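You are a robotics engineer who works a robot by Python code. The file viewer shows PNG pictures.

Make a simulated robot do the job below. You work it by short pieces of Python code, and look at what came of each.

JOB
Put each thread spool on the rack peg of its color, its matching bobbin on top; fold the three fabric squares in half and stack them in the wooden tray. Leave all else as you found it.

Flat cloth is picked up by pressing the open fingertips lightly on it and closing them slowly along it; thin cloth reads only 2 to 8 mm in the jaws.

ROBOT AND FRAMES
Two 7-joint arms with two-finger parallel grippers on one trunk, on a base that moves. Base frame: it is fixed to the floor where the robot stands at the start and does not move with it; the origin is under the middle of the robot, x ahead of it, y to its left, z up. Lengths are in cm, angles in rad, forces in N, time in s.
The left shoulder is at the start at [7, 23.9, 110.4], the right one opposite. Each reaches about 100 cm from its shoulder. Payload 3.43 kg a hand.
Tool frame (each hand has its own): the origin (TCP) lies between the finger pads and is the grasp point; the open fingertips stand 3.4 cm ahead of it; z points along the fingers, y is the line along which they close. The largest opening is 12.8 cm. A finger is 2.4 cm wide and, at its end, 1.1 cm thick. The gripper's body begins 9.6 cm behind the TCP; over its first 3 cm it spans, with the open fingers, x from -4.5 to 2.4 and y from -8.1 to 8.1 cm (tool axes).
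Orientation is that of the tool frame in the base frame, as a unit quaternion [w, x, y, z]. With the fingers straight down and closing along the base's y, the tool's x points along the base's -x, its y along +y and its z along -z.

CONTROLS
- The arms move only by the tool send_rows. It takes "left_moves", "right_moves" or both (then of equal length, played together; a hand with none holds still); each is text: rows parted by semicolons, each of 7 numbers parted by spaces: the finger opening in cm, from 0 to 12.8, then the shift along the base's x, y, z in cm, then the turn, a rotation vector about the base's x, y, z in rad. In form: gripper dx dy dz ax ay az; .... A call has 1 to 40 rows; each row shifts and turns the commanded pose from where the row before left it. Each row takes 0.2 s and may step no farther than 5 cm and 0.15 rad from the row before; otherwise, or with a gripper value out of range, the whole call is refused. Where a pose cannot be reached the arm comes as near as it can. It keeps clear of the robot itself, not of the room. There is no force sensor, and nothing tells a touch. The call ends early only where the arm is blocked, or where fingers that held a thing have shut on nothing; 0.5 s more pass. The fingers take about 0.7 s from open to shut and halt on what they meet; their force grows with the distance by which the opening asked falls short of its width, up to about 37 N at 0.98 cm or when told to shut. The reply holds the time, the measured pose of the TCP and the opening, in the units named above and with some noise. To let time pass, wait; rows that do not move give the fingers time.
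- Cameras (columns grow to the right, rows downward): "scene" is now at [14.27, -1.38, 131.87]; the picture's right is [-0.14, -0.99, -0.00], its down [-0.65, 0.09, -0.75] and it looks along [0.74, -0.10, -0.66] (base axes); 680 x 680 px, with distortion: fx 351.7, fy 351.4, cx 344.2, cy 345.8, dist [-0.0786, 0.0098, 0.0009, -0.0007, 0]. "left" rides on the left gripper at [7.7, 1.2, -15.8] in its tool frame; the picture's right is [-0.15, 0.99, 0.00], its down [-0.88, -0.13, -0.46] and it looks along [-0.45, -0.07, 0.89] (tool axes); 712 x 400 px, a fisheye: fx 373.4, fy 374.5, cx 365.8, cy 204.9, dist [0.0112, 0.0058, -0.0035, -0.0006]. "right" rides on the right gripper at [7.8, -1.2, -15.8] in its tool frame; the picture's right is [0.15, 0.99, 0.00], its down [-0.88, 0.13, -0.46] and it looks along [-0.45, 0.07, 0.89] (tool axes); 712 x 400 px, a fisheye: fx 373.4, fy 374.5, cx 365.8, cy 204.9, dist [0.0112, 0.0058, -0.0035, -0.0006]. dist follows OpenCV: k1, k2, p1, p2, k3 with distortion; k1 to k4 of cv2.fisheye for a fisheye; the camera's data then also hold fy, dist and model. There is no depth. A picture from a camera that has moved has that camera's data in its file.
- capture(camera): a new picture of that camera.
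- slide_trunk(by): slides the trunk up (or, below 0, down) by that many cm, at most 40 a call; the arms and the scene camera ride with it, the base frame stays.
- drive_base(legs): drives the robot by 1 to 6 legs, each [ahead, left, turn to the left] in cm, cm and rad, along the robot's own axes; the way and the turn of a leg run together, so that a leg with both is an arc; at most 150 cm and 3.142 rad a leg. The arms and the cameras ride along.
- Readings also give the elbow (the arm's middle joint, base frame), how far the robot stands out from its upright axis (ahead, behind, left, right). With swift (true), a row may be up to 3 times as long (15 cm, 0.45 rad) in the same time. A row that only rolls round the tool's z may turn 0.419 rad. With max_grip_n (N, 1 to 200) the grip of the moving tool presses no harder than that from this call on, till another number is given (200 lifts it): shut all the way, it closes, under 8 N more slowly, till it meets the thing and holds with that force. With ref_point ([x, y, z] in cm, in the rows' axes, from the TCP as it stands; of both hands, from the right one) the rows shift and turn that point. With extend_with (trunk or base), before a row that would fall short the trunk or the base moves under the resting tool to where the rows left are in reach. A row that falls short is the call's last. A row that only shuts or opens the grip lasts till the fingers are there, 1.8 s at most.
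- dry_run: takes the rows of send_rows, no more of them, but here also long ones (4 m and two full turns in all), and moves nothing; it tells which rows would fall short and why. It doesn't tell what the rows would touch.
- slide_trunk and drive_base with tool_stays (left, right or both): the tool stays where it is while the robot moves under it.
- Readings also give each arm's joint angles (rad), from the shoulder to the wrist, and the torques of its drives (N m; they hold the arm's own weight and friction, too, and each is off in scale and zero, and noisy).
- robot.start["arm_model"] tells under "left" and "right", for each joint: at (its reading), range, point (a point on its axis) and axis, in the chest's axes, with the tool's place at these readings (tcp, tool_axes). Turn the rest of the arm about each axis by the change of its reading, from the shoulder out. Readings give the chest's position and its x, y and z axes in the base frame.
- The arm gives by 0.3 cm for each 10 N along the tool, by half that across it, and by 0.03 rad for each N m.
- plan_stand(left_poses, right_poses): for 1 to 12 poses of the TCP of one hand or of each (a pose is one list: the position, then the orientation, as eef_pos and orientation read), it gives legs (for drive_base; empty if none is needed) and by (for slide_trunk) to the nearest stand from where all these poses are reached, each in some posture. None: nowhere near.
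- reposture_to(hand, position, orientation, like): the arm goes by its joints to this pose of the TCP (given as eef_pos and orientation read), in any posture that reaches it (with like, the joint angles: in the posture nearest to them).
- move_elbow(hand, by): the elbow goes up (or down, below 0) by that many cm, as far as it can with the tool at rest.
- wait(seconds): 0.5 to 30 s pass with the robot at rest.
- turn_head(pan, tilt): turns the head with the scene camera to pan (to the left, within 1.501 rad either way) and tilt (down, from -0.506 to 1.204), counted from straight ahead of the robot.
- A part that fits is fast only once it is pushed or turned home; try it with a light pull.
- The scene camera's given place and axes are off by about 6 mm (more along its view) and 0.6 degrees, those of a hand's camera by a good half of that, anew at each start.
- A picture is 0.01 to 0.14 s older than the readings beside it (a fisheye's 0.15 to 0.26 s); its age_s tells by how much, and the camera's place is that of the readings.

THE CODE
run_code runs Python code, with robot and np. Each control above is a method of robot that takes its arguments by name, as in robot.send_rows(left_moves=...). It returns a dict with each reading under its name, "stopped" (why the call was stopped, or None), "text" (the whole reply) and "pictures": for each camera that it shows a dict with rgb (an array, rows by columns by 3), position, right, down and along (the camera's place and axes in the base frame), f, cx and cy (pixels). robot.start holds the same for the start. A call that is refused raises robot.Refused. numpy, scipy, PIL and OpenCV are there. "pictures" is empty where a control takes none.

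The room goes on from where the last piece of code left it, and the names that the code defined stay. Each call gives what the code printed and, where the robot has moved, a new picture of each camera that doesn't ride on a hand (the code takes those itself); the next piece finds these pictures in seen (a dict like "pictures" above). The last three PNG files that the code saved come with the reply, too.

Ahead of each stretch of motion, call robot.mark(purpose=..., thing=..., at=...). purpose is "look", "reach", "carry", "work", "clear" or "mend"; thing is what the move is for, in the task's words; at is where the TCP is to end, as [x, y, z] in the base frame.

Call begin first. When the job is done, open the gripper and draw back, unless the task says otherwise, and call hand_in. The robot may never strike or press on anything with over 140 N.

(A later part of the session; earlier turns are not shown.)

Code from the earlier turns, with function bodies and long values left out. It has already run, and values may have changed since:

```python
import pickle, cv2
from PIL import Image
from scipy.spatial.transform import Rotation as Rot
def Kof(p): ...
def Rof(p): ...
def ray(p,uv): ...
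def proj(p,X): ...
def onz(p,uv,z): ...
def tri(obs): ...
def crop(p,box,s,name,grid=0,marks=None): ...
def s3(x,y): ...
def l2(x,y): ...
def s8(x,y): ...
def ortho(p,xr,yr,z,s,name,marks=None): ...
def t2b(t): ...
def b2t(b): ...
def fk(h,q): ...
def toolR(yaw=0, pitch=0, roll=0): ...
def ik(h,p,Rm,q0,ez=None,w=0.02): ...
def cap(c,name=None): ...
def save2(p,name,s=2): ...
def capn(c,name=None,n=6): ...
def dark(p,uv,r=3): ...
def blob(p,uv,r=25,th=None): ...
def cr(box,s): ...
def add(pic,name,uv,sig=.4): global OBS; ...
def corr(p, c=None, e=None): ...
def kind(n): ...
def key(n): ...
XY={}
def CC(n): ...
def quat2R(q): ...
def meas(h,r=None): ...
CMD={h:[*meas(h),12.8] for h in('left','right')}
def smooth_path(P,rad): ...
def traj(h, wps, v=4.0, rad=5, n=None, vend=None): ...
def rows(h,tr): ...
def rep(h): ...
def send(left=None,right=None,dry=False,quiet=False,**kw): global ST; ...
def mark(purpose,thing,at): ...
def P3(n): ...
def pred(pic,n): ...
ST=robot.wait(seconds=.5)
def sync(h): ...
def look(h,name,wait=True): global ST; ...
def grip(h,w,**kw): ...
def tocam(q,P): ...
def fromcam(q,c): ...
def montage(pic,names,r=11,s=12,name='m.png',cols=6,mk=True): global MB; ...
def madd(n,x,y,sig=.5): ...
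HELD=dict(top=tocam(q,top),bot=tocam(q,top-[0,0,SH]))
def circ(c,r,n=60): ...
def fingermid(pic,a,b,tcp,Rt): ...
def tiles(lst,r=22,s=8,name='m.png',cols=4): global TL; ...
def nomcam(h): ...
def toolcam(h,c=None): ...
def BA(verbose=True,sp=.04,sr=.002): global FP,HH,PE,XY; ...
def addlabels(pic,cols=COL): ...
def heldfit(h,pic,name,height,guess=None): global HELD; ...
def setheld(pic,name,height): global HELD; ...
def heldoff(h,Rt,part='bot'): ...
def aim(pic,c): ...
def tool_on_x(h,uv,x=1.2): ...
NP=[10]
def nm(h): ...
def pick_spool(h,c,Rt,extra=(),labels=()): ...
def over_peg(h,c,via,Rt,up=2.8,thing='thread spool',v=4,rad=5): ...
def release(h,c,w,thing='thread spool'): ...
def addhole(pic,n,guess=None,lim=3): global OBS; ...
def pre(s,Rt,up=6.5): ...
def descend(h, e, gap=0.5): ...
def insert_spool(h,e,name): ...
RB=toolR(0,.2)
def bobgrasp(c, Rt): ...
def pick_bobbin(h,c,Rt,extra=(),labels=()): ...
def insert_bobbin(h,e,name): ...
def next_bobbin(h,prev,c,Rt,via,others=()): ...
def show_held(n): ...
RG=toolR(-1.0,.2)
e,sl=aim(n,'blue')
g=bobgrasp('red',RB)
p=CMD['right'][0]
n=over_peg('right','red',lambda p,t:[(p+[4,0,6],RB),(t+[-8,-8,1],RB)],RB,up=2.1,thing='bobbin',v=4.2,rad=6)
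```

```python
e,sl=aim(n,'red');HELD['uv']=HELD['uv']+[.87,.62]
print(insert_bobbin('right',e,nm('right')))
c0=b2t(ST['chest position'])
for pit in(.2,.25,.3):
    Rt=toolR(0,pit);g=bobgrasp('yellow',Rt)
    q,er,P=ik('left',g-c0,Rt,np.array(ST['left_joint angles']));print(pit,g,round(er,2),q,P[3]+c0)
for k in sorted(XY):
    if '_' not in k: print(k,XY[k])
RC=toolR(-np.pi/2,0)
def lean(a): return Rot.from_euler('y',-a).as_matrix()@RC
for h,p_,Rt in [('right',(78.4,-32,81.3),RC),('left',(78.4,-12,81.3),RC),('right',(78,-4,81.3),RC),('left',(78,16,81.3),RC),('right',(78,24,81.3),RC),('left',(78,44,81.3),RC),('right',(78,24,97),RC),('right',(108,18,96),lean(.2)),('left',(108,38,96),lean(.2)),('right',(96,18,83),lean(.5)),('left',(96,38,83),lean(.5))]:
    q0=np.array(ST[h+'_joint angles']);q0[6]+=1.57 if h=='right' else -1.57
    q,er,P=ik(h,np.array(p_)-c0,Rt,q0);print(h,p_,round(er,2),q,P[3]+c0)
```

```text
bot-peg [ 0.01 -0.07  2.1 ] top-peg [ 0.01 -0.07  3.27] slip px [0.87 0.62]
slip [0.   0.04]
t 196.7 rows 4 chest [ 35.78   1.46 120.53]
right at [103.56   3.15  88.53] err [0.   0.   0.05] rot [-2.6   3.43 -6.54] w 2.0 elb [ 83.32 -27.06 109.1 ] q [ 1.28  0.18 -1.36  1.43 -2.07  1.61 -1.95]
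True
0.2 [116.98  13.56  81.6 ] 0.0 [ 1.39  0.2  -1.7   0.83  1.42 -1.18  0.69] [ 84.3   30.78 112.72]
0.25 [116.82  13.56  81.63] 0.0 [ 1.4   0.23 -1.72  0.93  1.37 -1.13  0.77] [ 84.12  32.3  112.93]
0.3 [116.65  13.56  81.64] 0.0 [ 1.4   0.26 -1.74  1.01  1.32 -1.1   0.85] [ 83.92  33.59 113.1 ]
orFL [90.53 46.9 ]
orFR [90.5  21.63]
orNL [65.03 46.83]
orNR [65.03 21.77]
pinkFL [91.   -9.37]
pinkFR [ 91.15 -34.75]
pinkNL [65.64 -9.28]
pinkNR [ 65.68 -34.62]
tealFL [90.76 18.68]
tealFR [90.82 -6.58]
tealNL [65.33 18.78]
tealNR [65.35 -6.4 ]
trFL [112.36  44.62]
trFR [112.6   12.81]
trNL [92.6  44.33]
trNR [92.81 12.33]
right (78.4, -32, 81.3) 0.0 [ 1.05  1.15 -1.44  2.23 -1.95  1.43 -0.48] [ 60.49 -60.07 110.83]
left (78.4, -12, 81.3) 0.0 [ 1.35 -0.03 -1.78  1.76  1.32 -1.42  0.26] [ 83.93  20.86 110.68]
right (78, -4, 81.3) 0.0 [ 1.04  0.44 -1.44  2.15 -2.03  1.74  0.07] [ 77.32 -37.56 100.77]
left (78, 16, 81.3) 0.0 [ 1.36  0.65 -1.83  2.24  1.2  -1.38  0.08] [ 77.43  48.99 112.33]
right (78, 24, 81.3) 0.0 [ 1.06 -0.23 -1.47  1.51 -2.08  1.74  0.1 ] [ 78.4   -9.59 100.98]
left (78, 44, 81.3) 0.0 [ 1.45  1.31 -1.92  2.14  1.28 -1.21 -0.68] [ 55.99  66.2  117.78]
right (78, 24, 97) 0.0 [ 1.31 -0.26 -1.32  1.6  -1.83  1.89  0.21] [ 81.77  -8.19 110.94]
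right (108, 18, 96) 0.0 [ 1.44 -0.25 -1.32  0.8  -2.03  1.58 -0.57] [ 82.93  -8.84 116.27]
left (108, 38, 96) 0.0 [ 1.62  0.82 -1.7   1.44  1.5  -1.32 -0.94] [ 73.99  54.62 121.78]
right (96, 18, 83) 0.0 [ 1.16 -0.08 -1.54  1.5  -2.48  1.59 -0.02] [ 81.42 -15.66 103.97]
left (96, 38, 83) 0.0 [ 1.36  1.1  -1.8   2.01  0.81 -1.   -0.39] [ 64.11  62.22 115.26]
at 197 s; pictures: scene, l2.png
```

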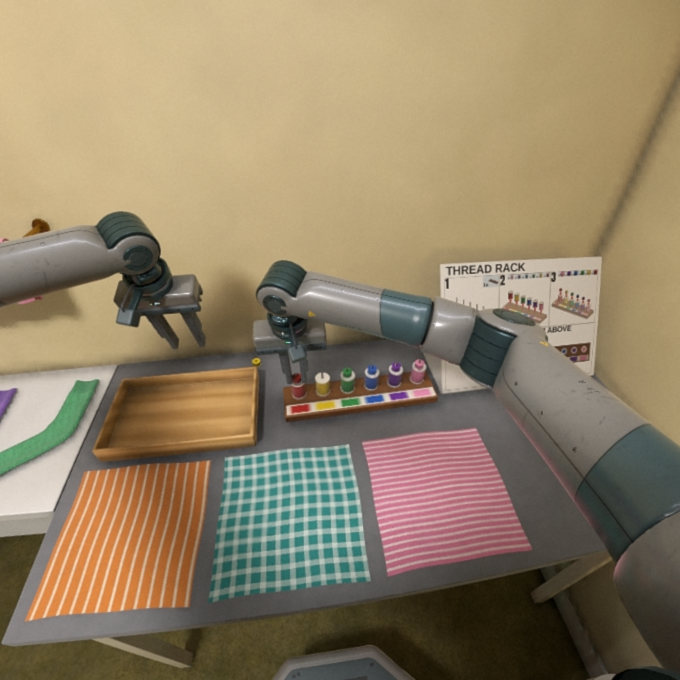

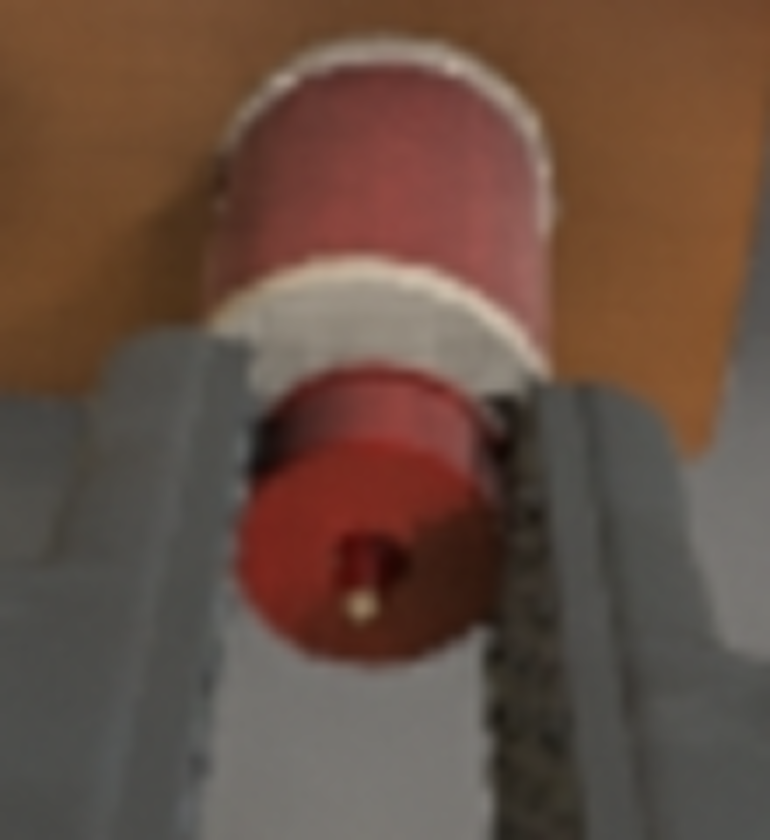

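```python
sync('right');p=release('right','red',3.0,'bobbin')
mark('reach','pink fabric square',(78.4,-32,81.3))
send(right=traj('right',[(p+[-.5,0,5.5],None,3.0),((82,-27,94),RC,5),((78.4,-32,89),RC,5)],v=4.2,rad=5))
RP=look('right',nm('right'));RPn='R%d'%NP[0];save2(RP,'r.png')
sync('left');RL=toolR(0,.25);g=bobgrasp('yellow',RL);mark('reach','yellow bobbin',g)
send(left=traj('left',[(g+[-1.5,1,9],RL,3.9),(g+[0,0,4.5],RL,3.9)],v=4,rad=4))
n=nm('left');q=look('left',n);save2(q,'l.png');addhole(n,'yellow_b',lim=5);BA(False);print(XY['yellow_b'])
```

```text
t 202.2 rows 19 chest [ 35.66   1.27 120.45]
right at [ 78.32 -32.1   88.98] err [-0.08 -0.1  -0.02] rot [ 3.01  2.63 -0.55] w 4.88 elb [ 60.24 -60.96 113.4 ] q [ 1.16  1.17 -1.33  2.31 -1.78  1.57 -0.46]
t 204.5 rows 7 chest [ 35.7    1.2  120.43]
left at [116.76  13.51  86.14] err [-0.05 -0.05  0.01] rot [ 1.32 -1.29 -1.7 ] w 4.0 elb [ 84.11  33.79 115.9 ] q [ 1.47  0.28 -1.72  1.02  1.39 -1.19  0.81]
L47 yellow_b [358.63 134.34] d [0.51 0.62]
b 79.02(0.10) c 78.02(0.11) l 80.03(0.09) pb 80.09(0.10) pt 86.67(0.09) s 82.37(0.09) tr 81.70(0.43)
[117.53  13.57]
at 205 s; pictures: scene, r.png, l.png
```

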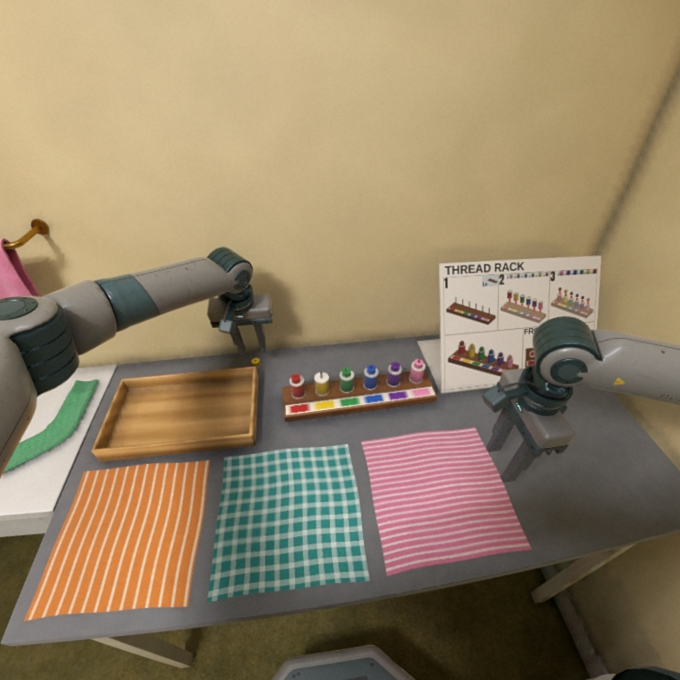

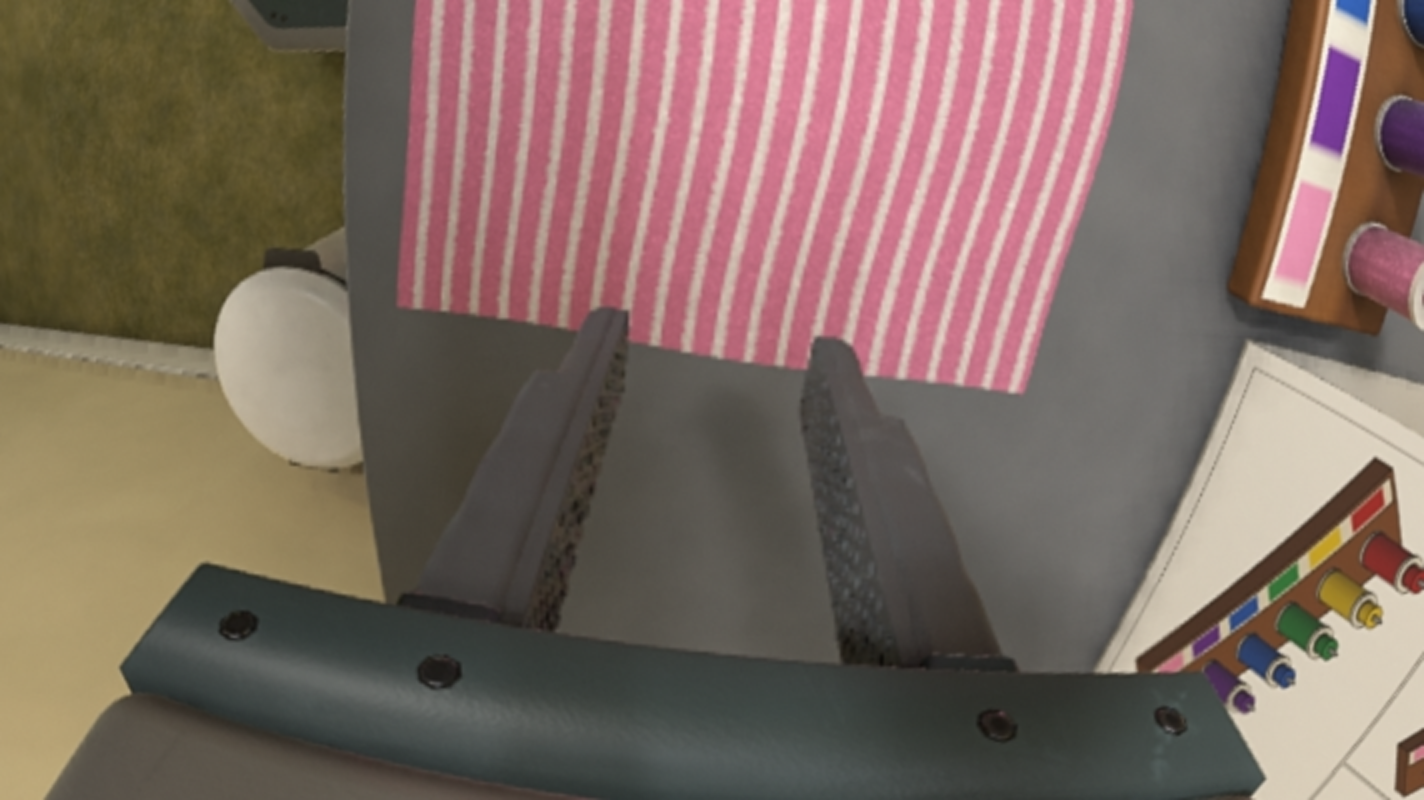

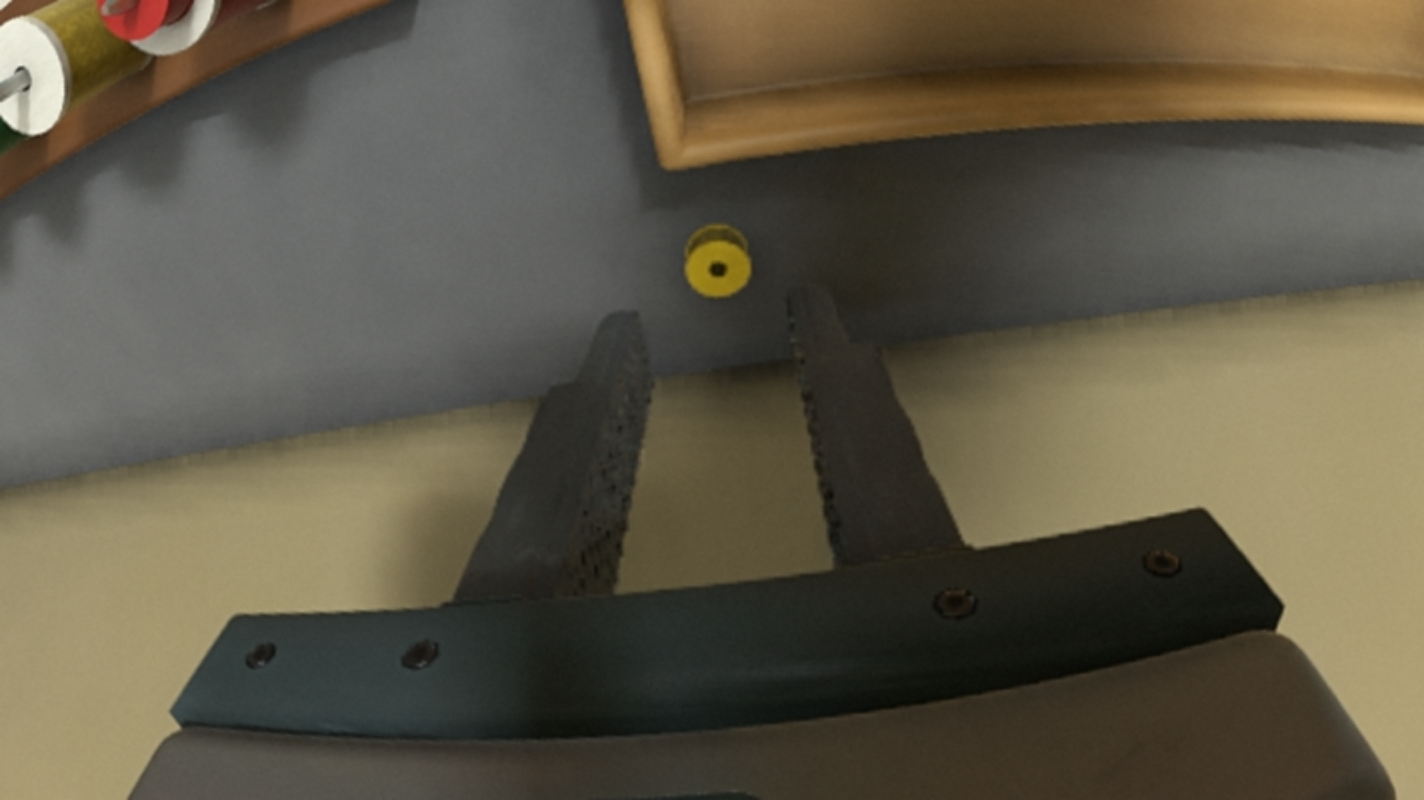

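```python
pick_bobbin('left','yellow',RL)
assert 1.8<ST['left_width']<2.2
n=over_peg('left','yellow',lambda p,t:[(p+[-.5,-.3,t[2]-p[2]+.7],RL)],RL,up=2.2,thing='bobbin',v=4,rad=4);show_held(n)
```

```text
t 206.7 rows 6 chest [ 35.7    1.19 120.55]
left at [116.86  13.56  81.58] err [ 0.03 -0.01 -0.03] rot [ 1.32 -1.29 -1.7 ] w 3.68 elb [ 83.96  32.7  113.4 ] q [ 1.41  0.25 -1.74  0.96  1.38 -1.13  0.78]
t 208.4 rows 1 chest [ 35.69   1.19 120.55]
left at [116.86  13.57  81.64] err [ 0.03 -0.    0.03] rot [-0.39  2.81 -1.91] w 1.96 elb [ 83.95  32.6  113.3 ] q [ 1.41  0.25 -1.73  0.95  1.38 -1.13  0.78]
b 79.02(0.10) c 78.02(0.11) l 80.03(0.09) pb 80.09(0.10) pt 86.67(0.09) s 82.37(0.09) tr 81.70(0.43)
held top in tool [0.04 0.04 2.67] uv [359.82 175.47]
moved [-0.04  0.01]
t 211.0 rows 10 chest [ 35.68   1.15 120.43]
left at [103.71  -2.58  92.67] err [-0.01 -0.04  0.03] rot [-0.39  2.81 -1.91] w 1.96 elb [ 85.04  28.72 120.8 ] q [ 1.59  0.15 -1.73  1.45  1.36 -1.35  1.33]
b 79.02(0.10) c 78.02(0.11) l 80.03(0.09) pb 80.09(0.10) pt 86.67(0.09) s 82.37(0.09) tr 81.70(0.43)
L49
bot-peg [ 0.03 -0.02  2.2 ] top-peg [ 0.03 -0.02  3.37] slip px [-0.21  0.33]
at 212 s; pictures: scene, r.png, m.png, l.png
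```

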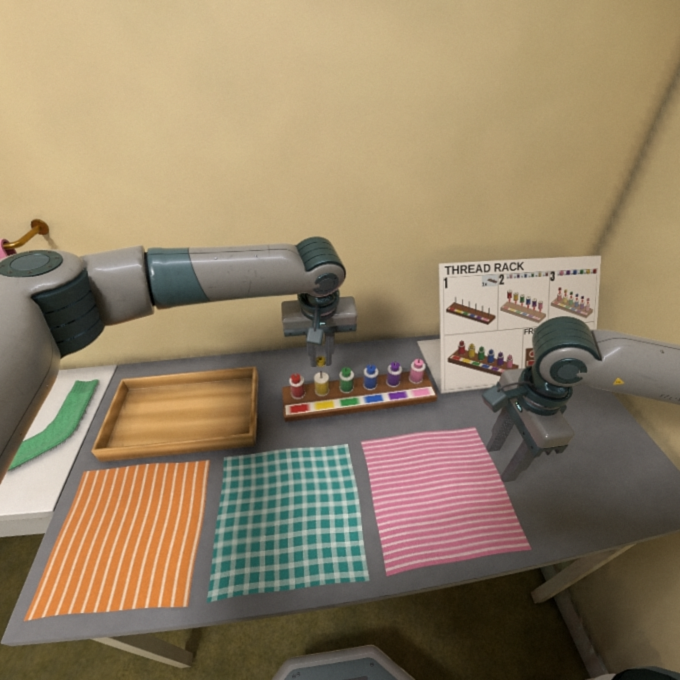

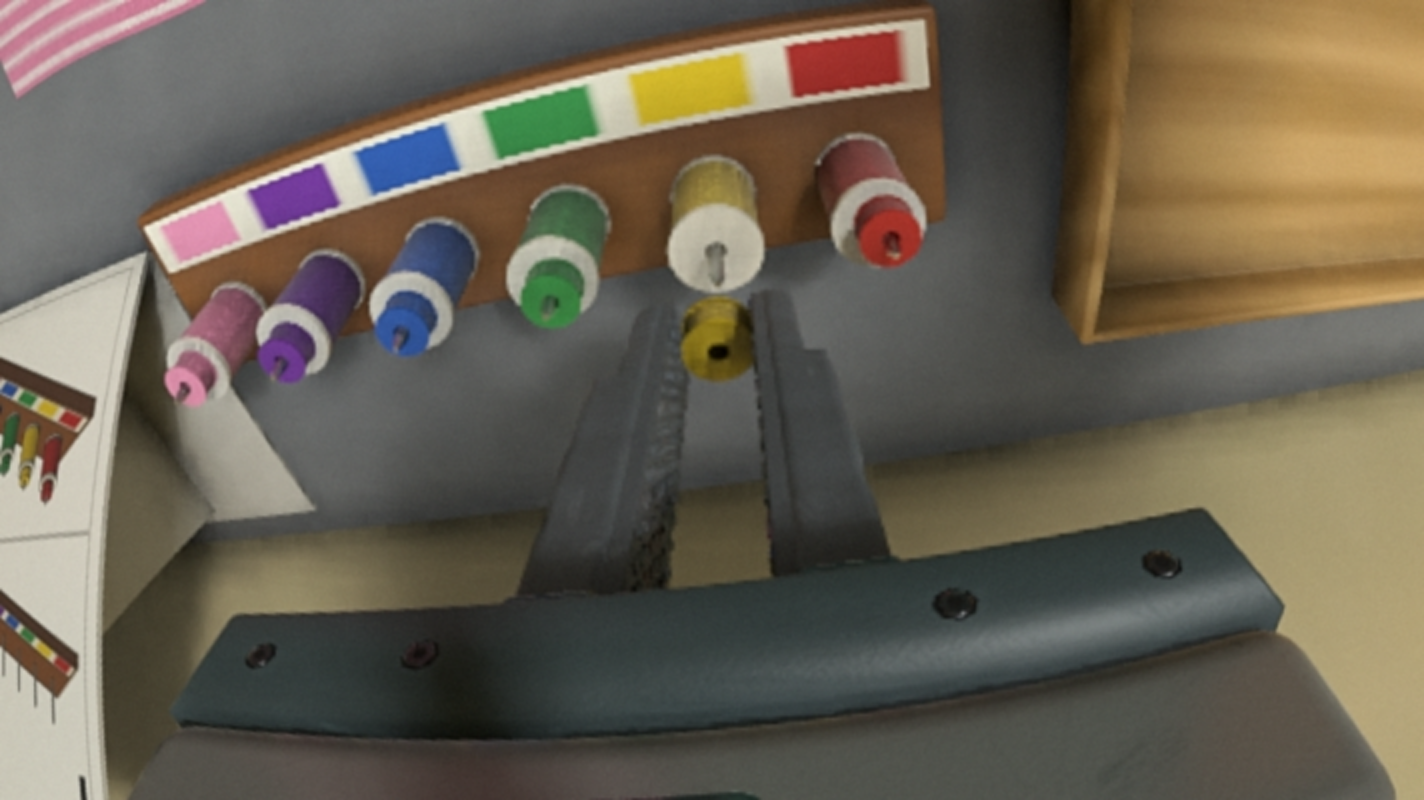

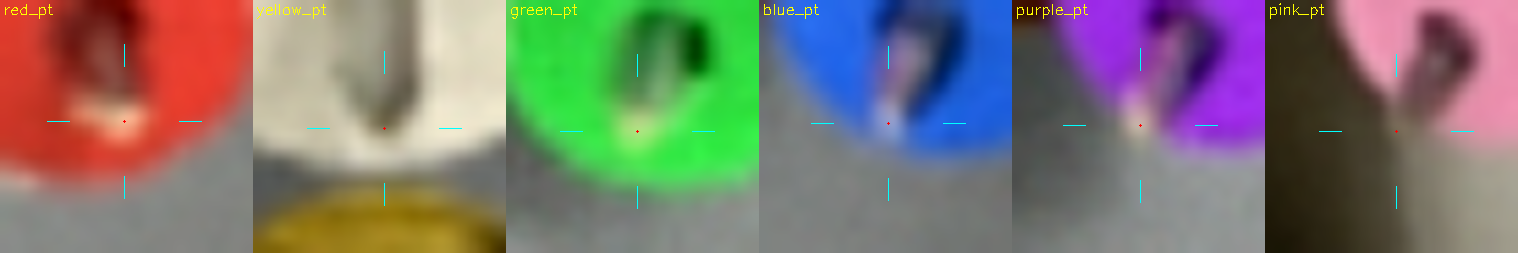

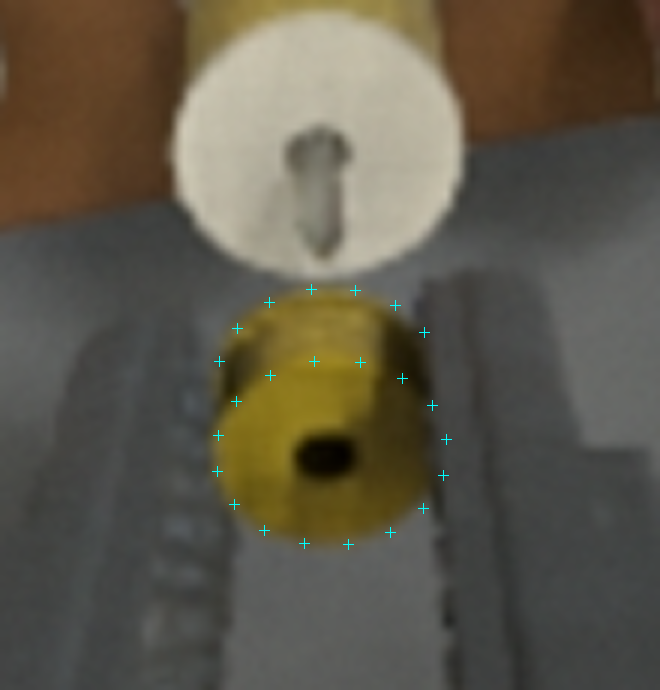

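```python
e,sl=aim(n,'yellow');HELD['uv']=HELD['uv']+[-.21,.33]
print(insert_bobbin('left',e,nm('left')))
_=ortho(CC('S1'),(60,118),(-40,52),78.0,16,'o.png')
add(RPn,'pinkNR',l2(397,306),.8);add(RPn,'pinkFR',l2(1026,394),.8);addlabels(RPn,['pink','purple'])
add('L47','trFR',l2(665,170),1.2);add('L49','trFR',l2(1083,344),1.2);add('R44','trFR',l2(923,456),1.2);add('R44','trNR',l2(1073,-8),4);add('R36','trNR',l2(1316,80),1.5);add('R44','trFL',l2(1386,500),1.5)
BA(False)
for k in('trNL','trNR','trFR','trFL','pinkNR','pinkFR'): print(k,XY[k])
print('tray floor FR',tri([(CC('L47'),l2(688,101)),(CC('R44'),l2(957,403)),(CC('L49'),l2(1108,287)),(CC('L4'),l2(1229,166))]))
print('tray inner top FR',tri([(CC('L47'),l2(683,152)),(CC('R44'),l2(940,446)),(CC('L49'),l2(1098,331)),(CC('L4'),l2(1208,246))]))
```

```text
bot-peg [ 0.03 -0.02  2.2 ] top-peg [ 0.03 -0.02  3.37] slip px [-0.21  0.33]
slip [-0.04 -0.07]
t 214.2 rows 4 chest [ 35.67   1.15 120.43]
left at [103.75  -2.57  88.52] err [ 0.06 -0.05  0.04] rot [-0.26  4.79 -1.9 ] w 1.96 elb [ 85.    28.42 118.1 ] q [ 1.53  0.15 -1.75  1.42  1.31 -1.32  1.33]
True
b 79.02(0.09) c 78.02(0.11) l 80.03(0.09) pb 80.08(0.09) pt 86.66(0.09) s 82.36(0.09) tr 81.81(0.15)
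trNL [92.57 44.25]
trNR [92.79 12.37]
trFR [112.67  12.86]
trFL [112.16  44.55]
pinkNR [ 65.65 -34.62]
pinkFR [ 91.2  -34.75]
tray floor FR (array([110.6 ,  13.98,  80.93]), [12.7, 3.3, 3.5, 2.8])
tray inner top FR (array([112.19,  13.48,  81.76]), [2.4, 1.2, 1.5, 2.3])
at 214 s; pictures: scene, l2.png, o.png
```

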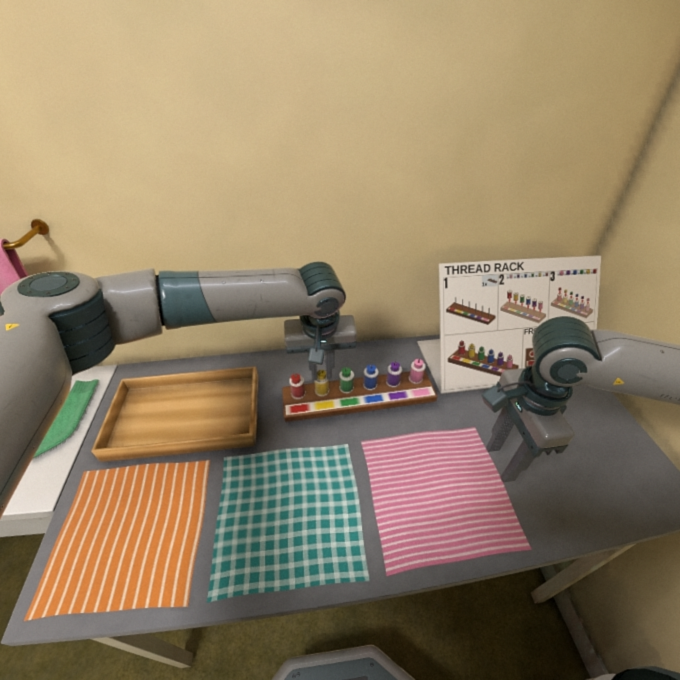

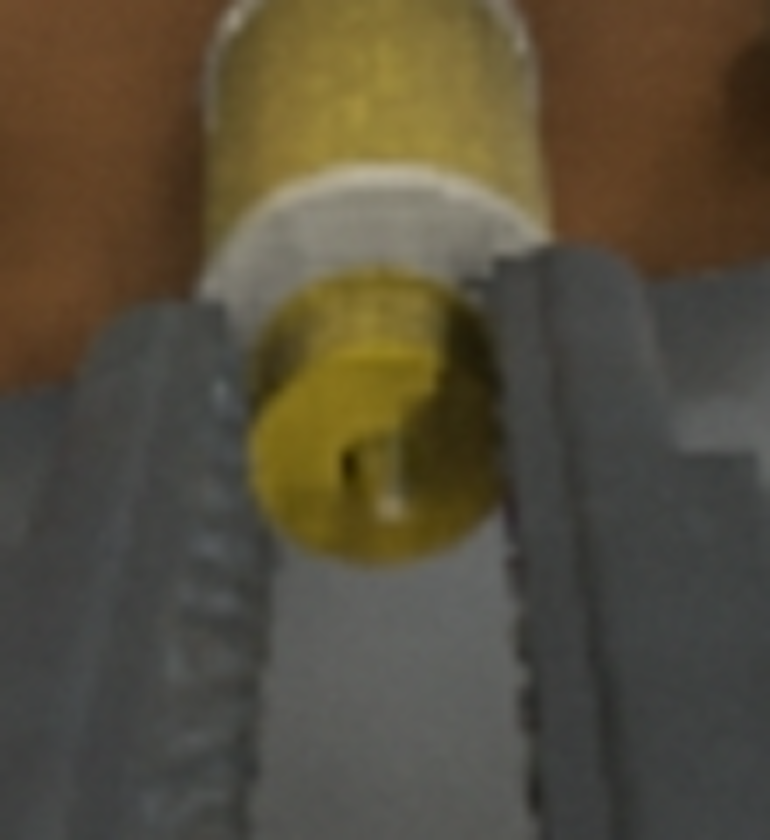

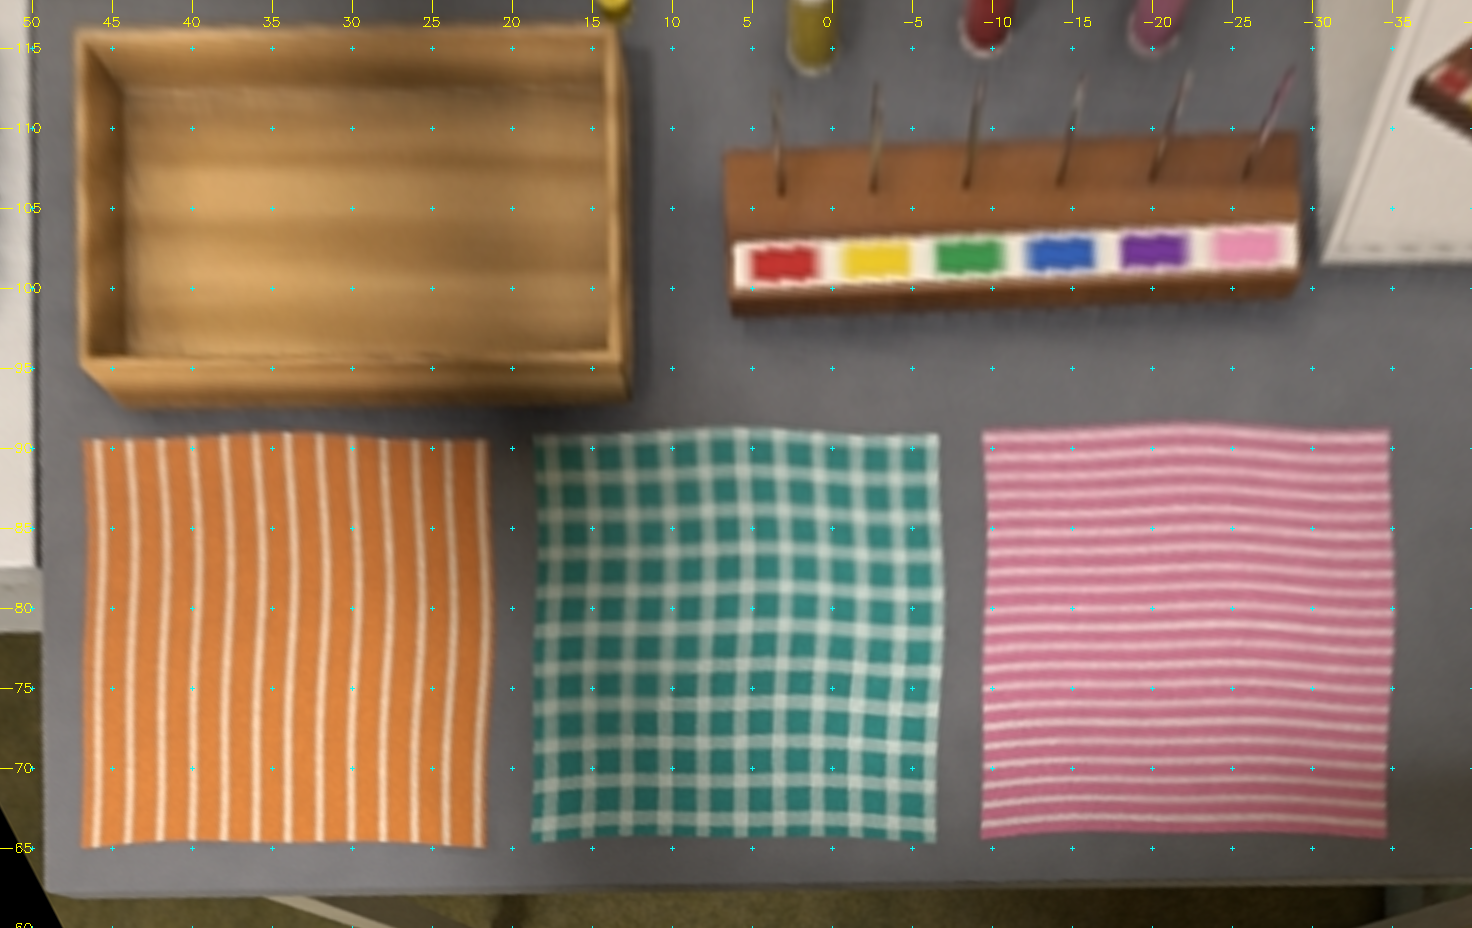

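```python
sync('left');p=release('left','yellow',3.0,'bobbin')
ZTAB=77.86
PL=np.array([78.45,-11.8,ZTAB+3.4]);PR=np.array([78.5,-32.7,ZTAB+3.4])
mark('reach','pink fabric square',PL)
sync('right')
tl=traj('left',[(p+[-.5,0,5.5],None,3.0),(PL+[5,1,11],RC,5),(PL+[0,0,2.5],RC,5)],v=4.2,rad=4)
k=5;tr=[(CMD['right'][0],CMD['right'][1],5)]*(len(tl)-k)+traj('right',[(PR+[0,0,2.5],RC,5)],n=k)
r=send(left=tl,right=tr,dry=True)
if 'every row' in r['text']:
    send(left=tl,right=tr)
    a=look('left','LC1');b=look('right','RC1',False);save2(a,'l.png');save2(b,'r.png');print(ST['left_joint torques'],ST['right_joint torques'])
```

```text
20 rows: every row is in reach
t 219.3 rows 20 chest [ 35.62   1.1  120.45]
left at [ 78.41 -11.73  83.74] err [-0.04  0.07 -0.02] rot [ 1.7   4.14 -0.55] w 4.96 elb [ 84.64  20.6  115.7 ] q [ 1.48 -0.04 -1.83  1.8   1.42 -1.34  0.3 ]
right at [ 78.53 -32.69  83.77] err [0.03 0.01 0.01] rot [ 3.01  2.63 -0.55] w 4.88 elb [ 59.87 -60.71 111.6 ] q [ 1.08  1.16 -1.39  2.26 -1.89  1.48 -0.48]
[22.0, 0.38, 9.19, 0.04, 0.2, 0.13, -0.37] [15.82, 5.4, 7.78, 1.51, 0.03, 0.15, -0.23]
at 220 s; pictures: scene, l.png, r.png
```

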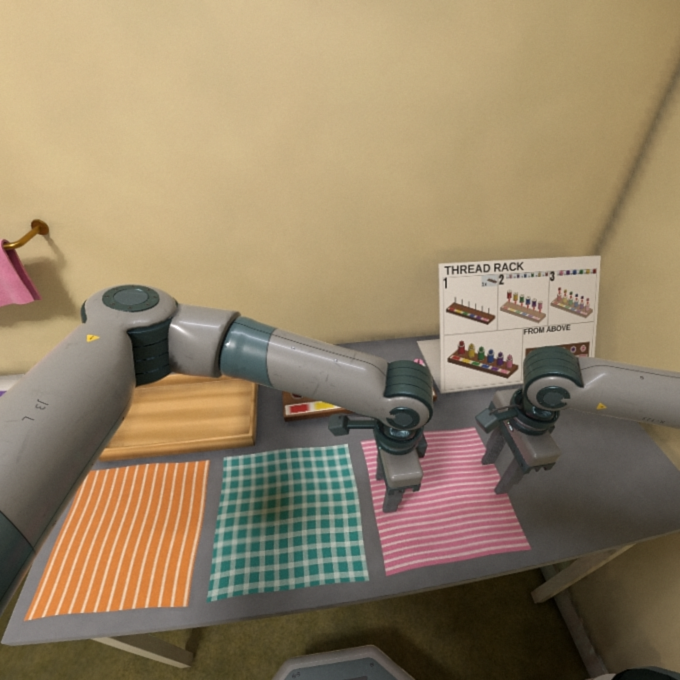

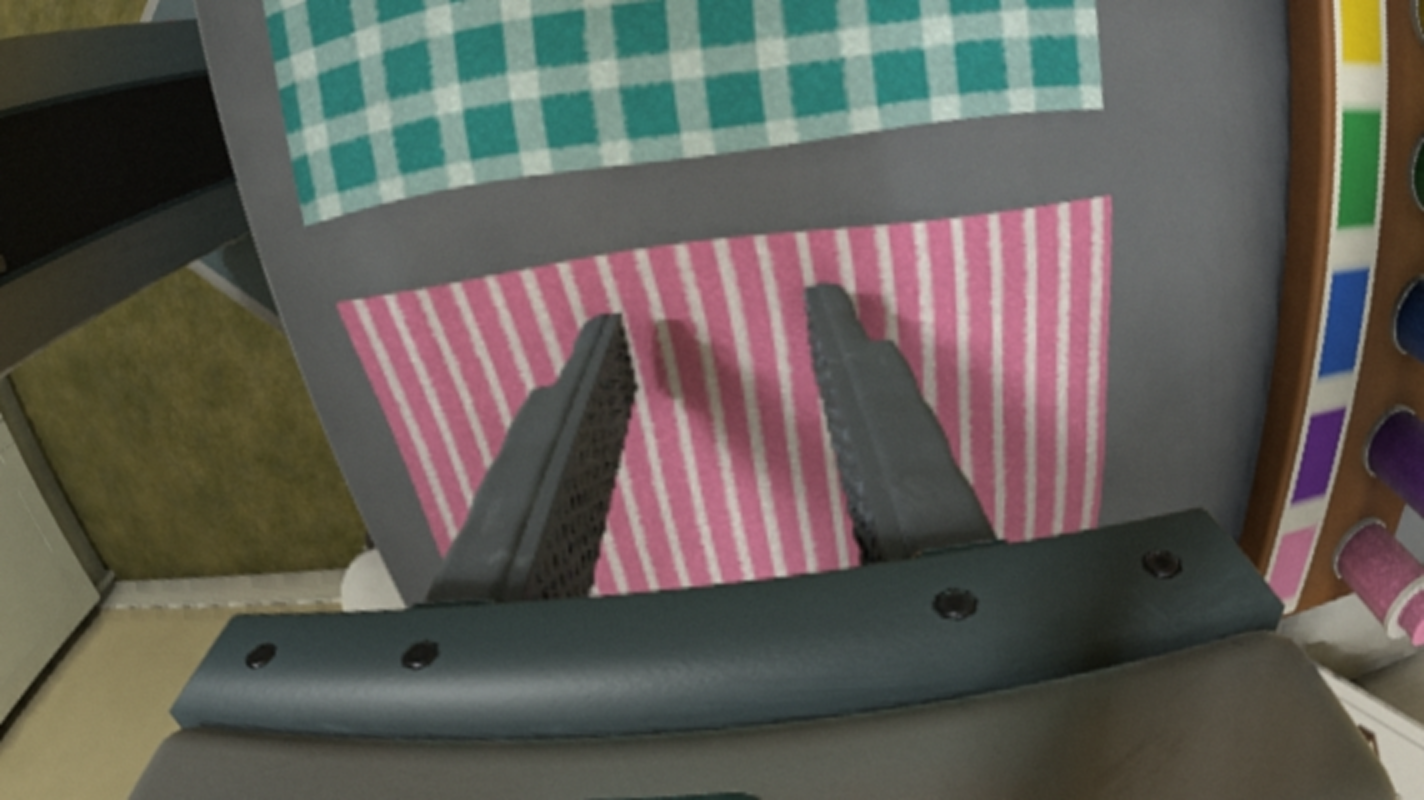

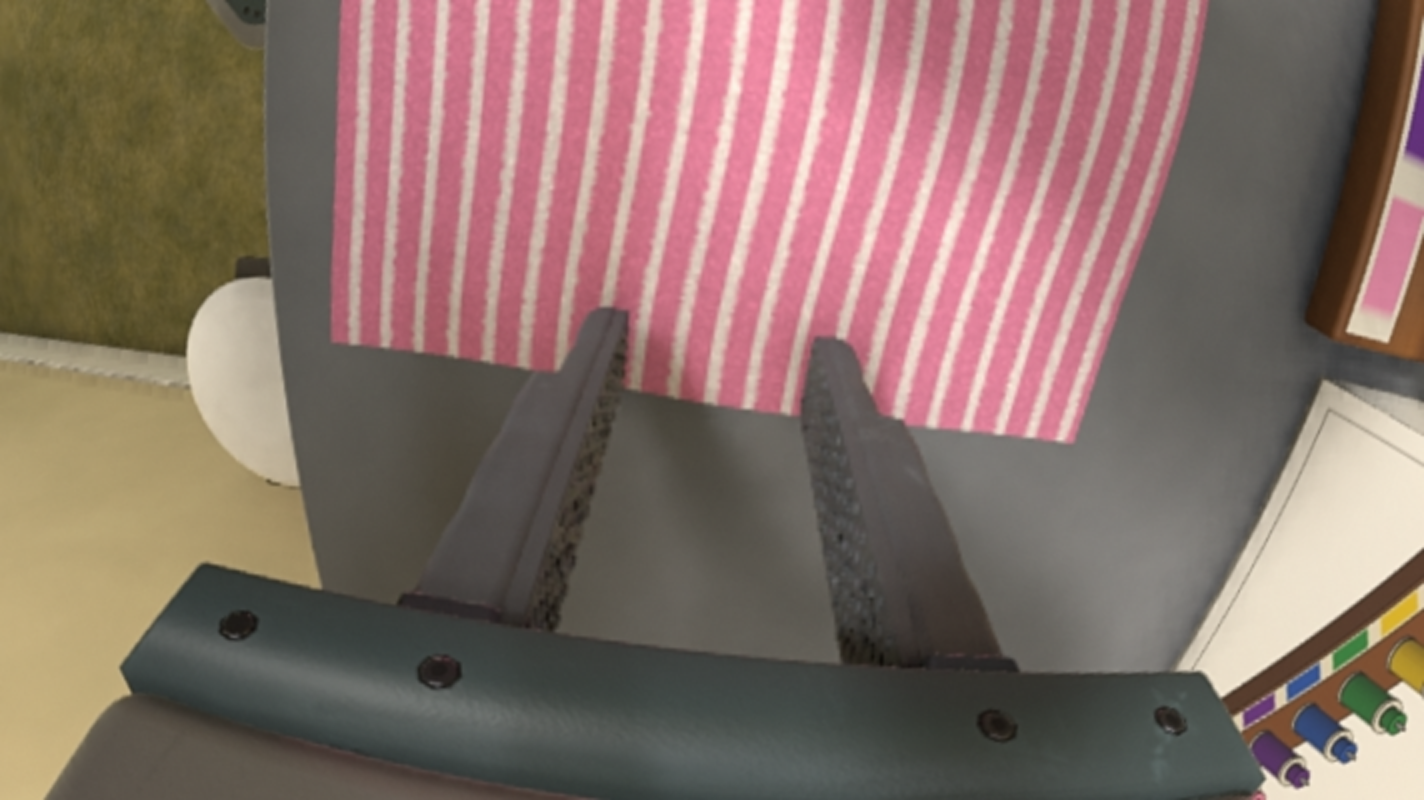

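```python
for k,a in {'pinkNL':(337,302),'pinkFL':(1112,196),'tealNR':(304,226),'tealFR':(1104,108)}.items(): add('LC1',k,l2(*a),.8)
for k,a in {'pinkNR':(330,342),'pinkFR':(1074,444)}.items(): add('RC1',k,l2(*a),.8)
addlabels('LC1',['green','blue','purple']);BA(False)
for k in('pinkNL','pinkFL','pinkNR','pinkFR'): print(k,XY[k])
def Jz(h,q):
    q=np.array(q);return np.array([(fk(h,q+1e-4*np.eye(7)[i])[0]-fk(h,q)[0])/1e-4/100 for i in range(7)])
def force(h,t0):
    J=Jz(h,ST[h+'_joint angles']);d=np.array(ST[h+'_joint torques'])-t0
    return -np.linalg.lstsq(J,d,rcond=None)[0]
PL[0]=(XY['pinkNL'][0]+XY['pinkFL'][0])/2+.08;PR[0]=(XY['pinkNR'][0]+XY['pinkFR'][0])/2+.08
T0={h:np.array(ST[h+'_joint torques']) for h in('left','right')}
sync('left');sync('right')
send(left=traj('left',[(PL+[0,0,.02],RC,5)],n=6),right=traj('right',[(PR+[0,0,.02],RC,5)],n=6))
for h in T0: print(h,force(h,T0[h]),np.array(ST[h+'_joint torques'])-T0[h])
a=cap('left');b=cap('right');Image.fromarray(np.hstack([crop(a,(270,100,450,240),4,'l.png'),crop(b,(270,110,450,250),4,'l.png')])).save('l.png')
```

```text
b 78.97(0.09) c 78.00(0.10) l 79.99(0.09) pb 80.04(0.09) pt 86.62(0.09) s 82.32(0.09) tr 81.77(0.15)
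pinkNL [65.67 -9.29]
pinkFL [91.09 -9.41]
pinkNR [ 65.63 -34.63]
pinkFR [ 91.2  -34.77]
t 221.3 rows 6 chest [ 35.56   1.13 120.47]
left at [ 78.48 -11.77  81.5 ] err [0.02 0.03 0.22] rot [3.01 2.63 2.28] w 4.96 elb [ 84.4   20.33 114.2 ] q [ 1.44 -0.04 -1.86  1.78  1.38 -1.32  0.29]
right at [ 78.51 -32.69  81.53] err [0.02 0.01 0.25] rot [ 2.82 -0.19 -0.55] w 4.88 elb [ 59.9  -60.51 110.6 ] q [ 1.04  1.15 -1.41  2.23 -1.94  1.45 -0.49]
left [1.97 2.12 5.04] [-1.94 -2.05 -1.89  0.64 -0.08  0.44  0.02]
right [ 0.46 -2.53  5.87] [-2.55 -1.53 -1.5   0.27  0.12 -0.4  -0.04]
at 221 s; pictures: scene, l.png
```

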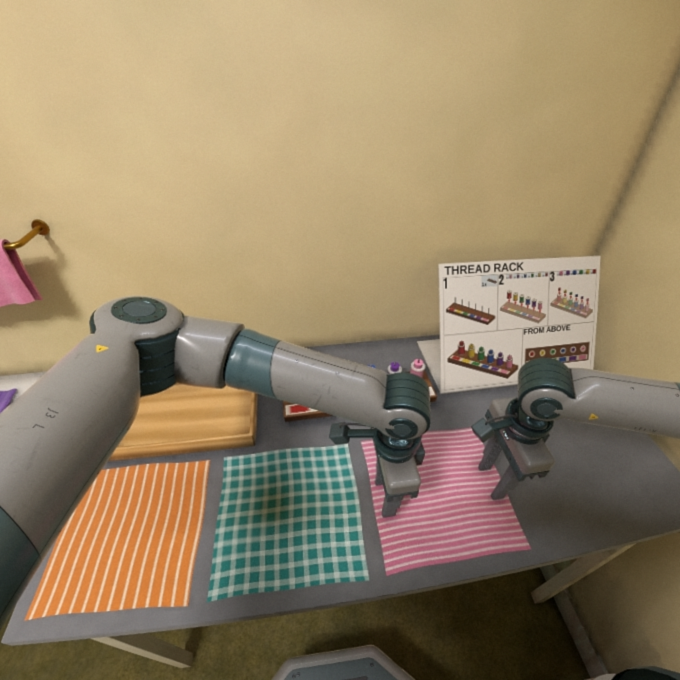

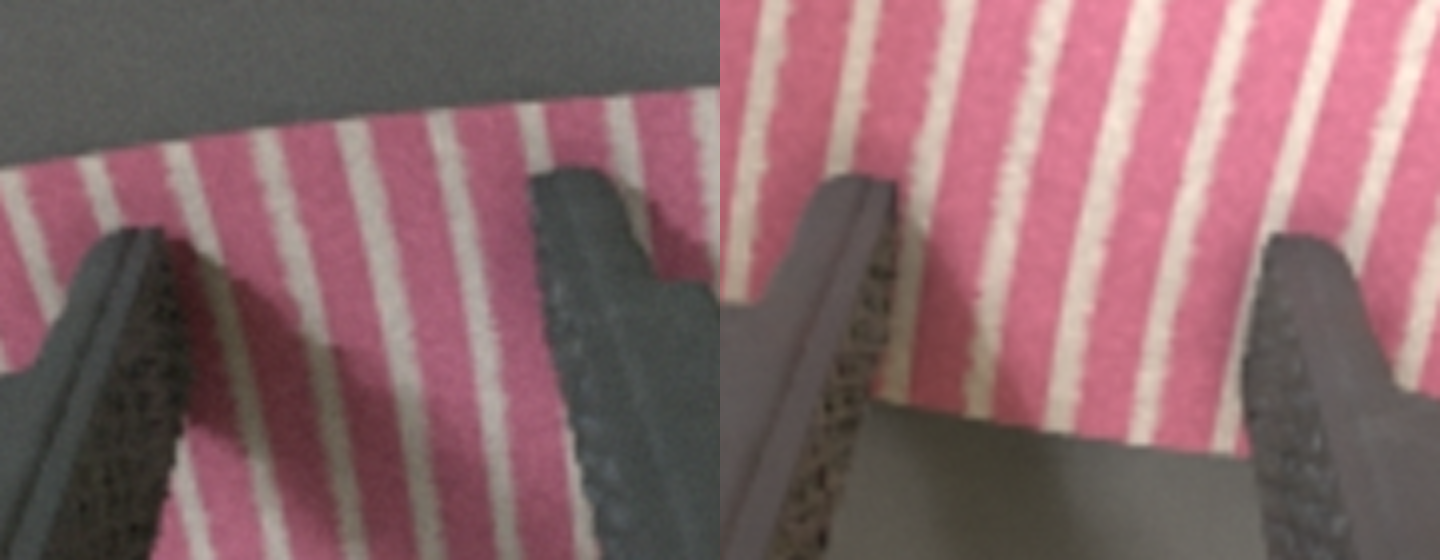

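```python
def pinch(w0=5,step=.5):
    ws=list(np.arange(w0-step,.9,-step))+[.5,0]
    T={h:[(CMD[h][0]+[0,0,-.002*(i+1)],CMD[h][1],w) for i,w in enumerate(ws)] for h in('left','right')}
    for h in T: T[h].append(T[h][-1])
    send(**T,max_grip_n=25)
def both(name='l.png',s=1.1):
    a=cap('left');b=cap('right');Image.fromarray(cv2.resize(np.hstack([a['rgb'],b['rgb']]),None,fx=s,fy=s,interpolation=cv2.INTER_CUBIC)).save(name);return a,b
mark('work','pink fabric square',PL)
pinch()
for h in T0: print(h,force(h,T0[h]))
a=cap('left');b=cap('right');save2(a,'l.png');save2(b,'r.png')
```

```text
t 240.6 rows 11 chest [ 35.53   1.14 120.46]
left at [ 78.42 -11.86  81.49] err [-0.04 -0.06  0.23] rot [ 2.82 -0.19 -0.55] w 0.2 elb [ 84.39  20.23 114.1 ] q [ 1.44 -0.04 -1.86  1.78  1.38 -1.33  0.29]
right at [ 78.5  -32.67  81.52] err [0.   0.03 0.26] rot [-2.82  0.19 -3.37] w 0.2 elb [ 60.01 -60.43 110.6 ] q [ 1.04  1.15 -1.4   2.23 -1.94  1.45 -0.48]
left [2.05 0.75 5.91]
right [ 0.61 -1.2   3.99]
at 241 s; pictures: scene, l.png, r.png
```

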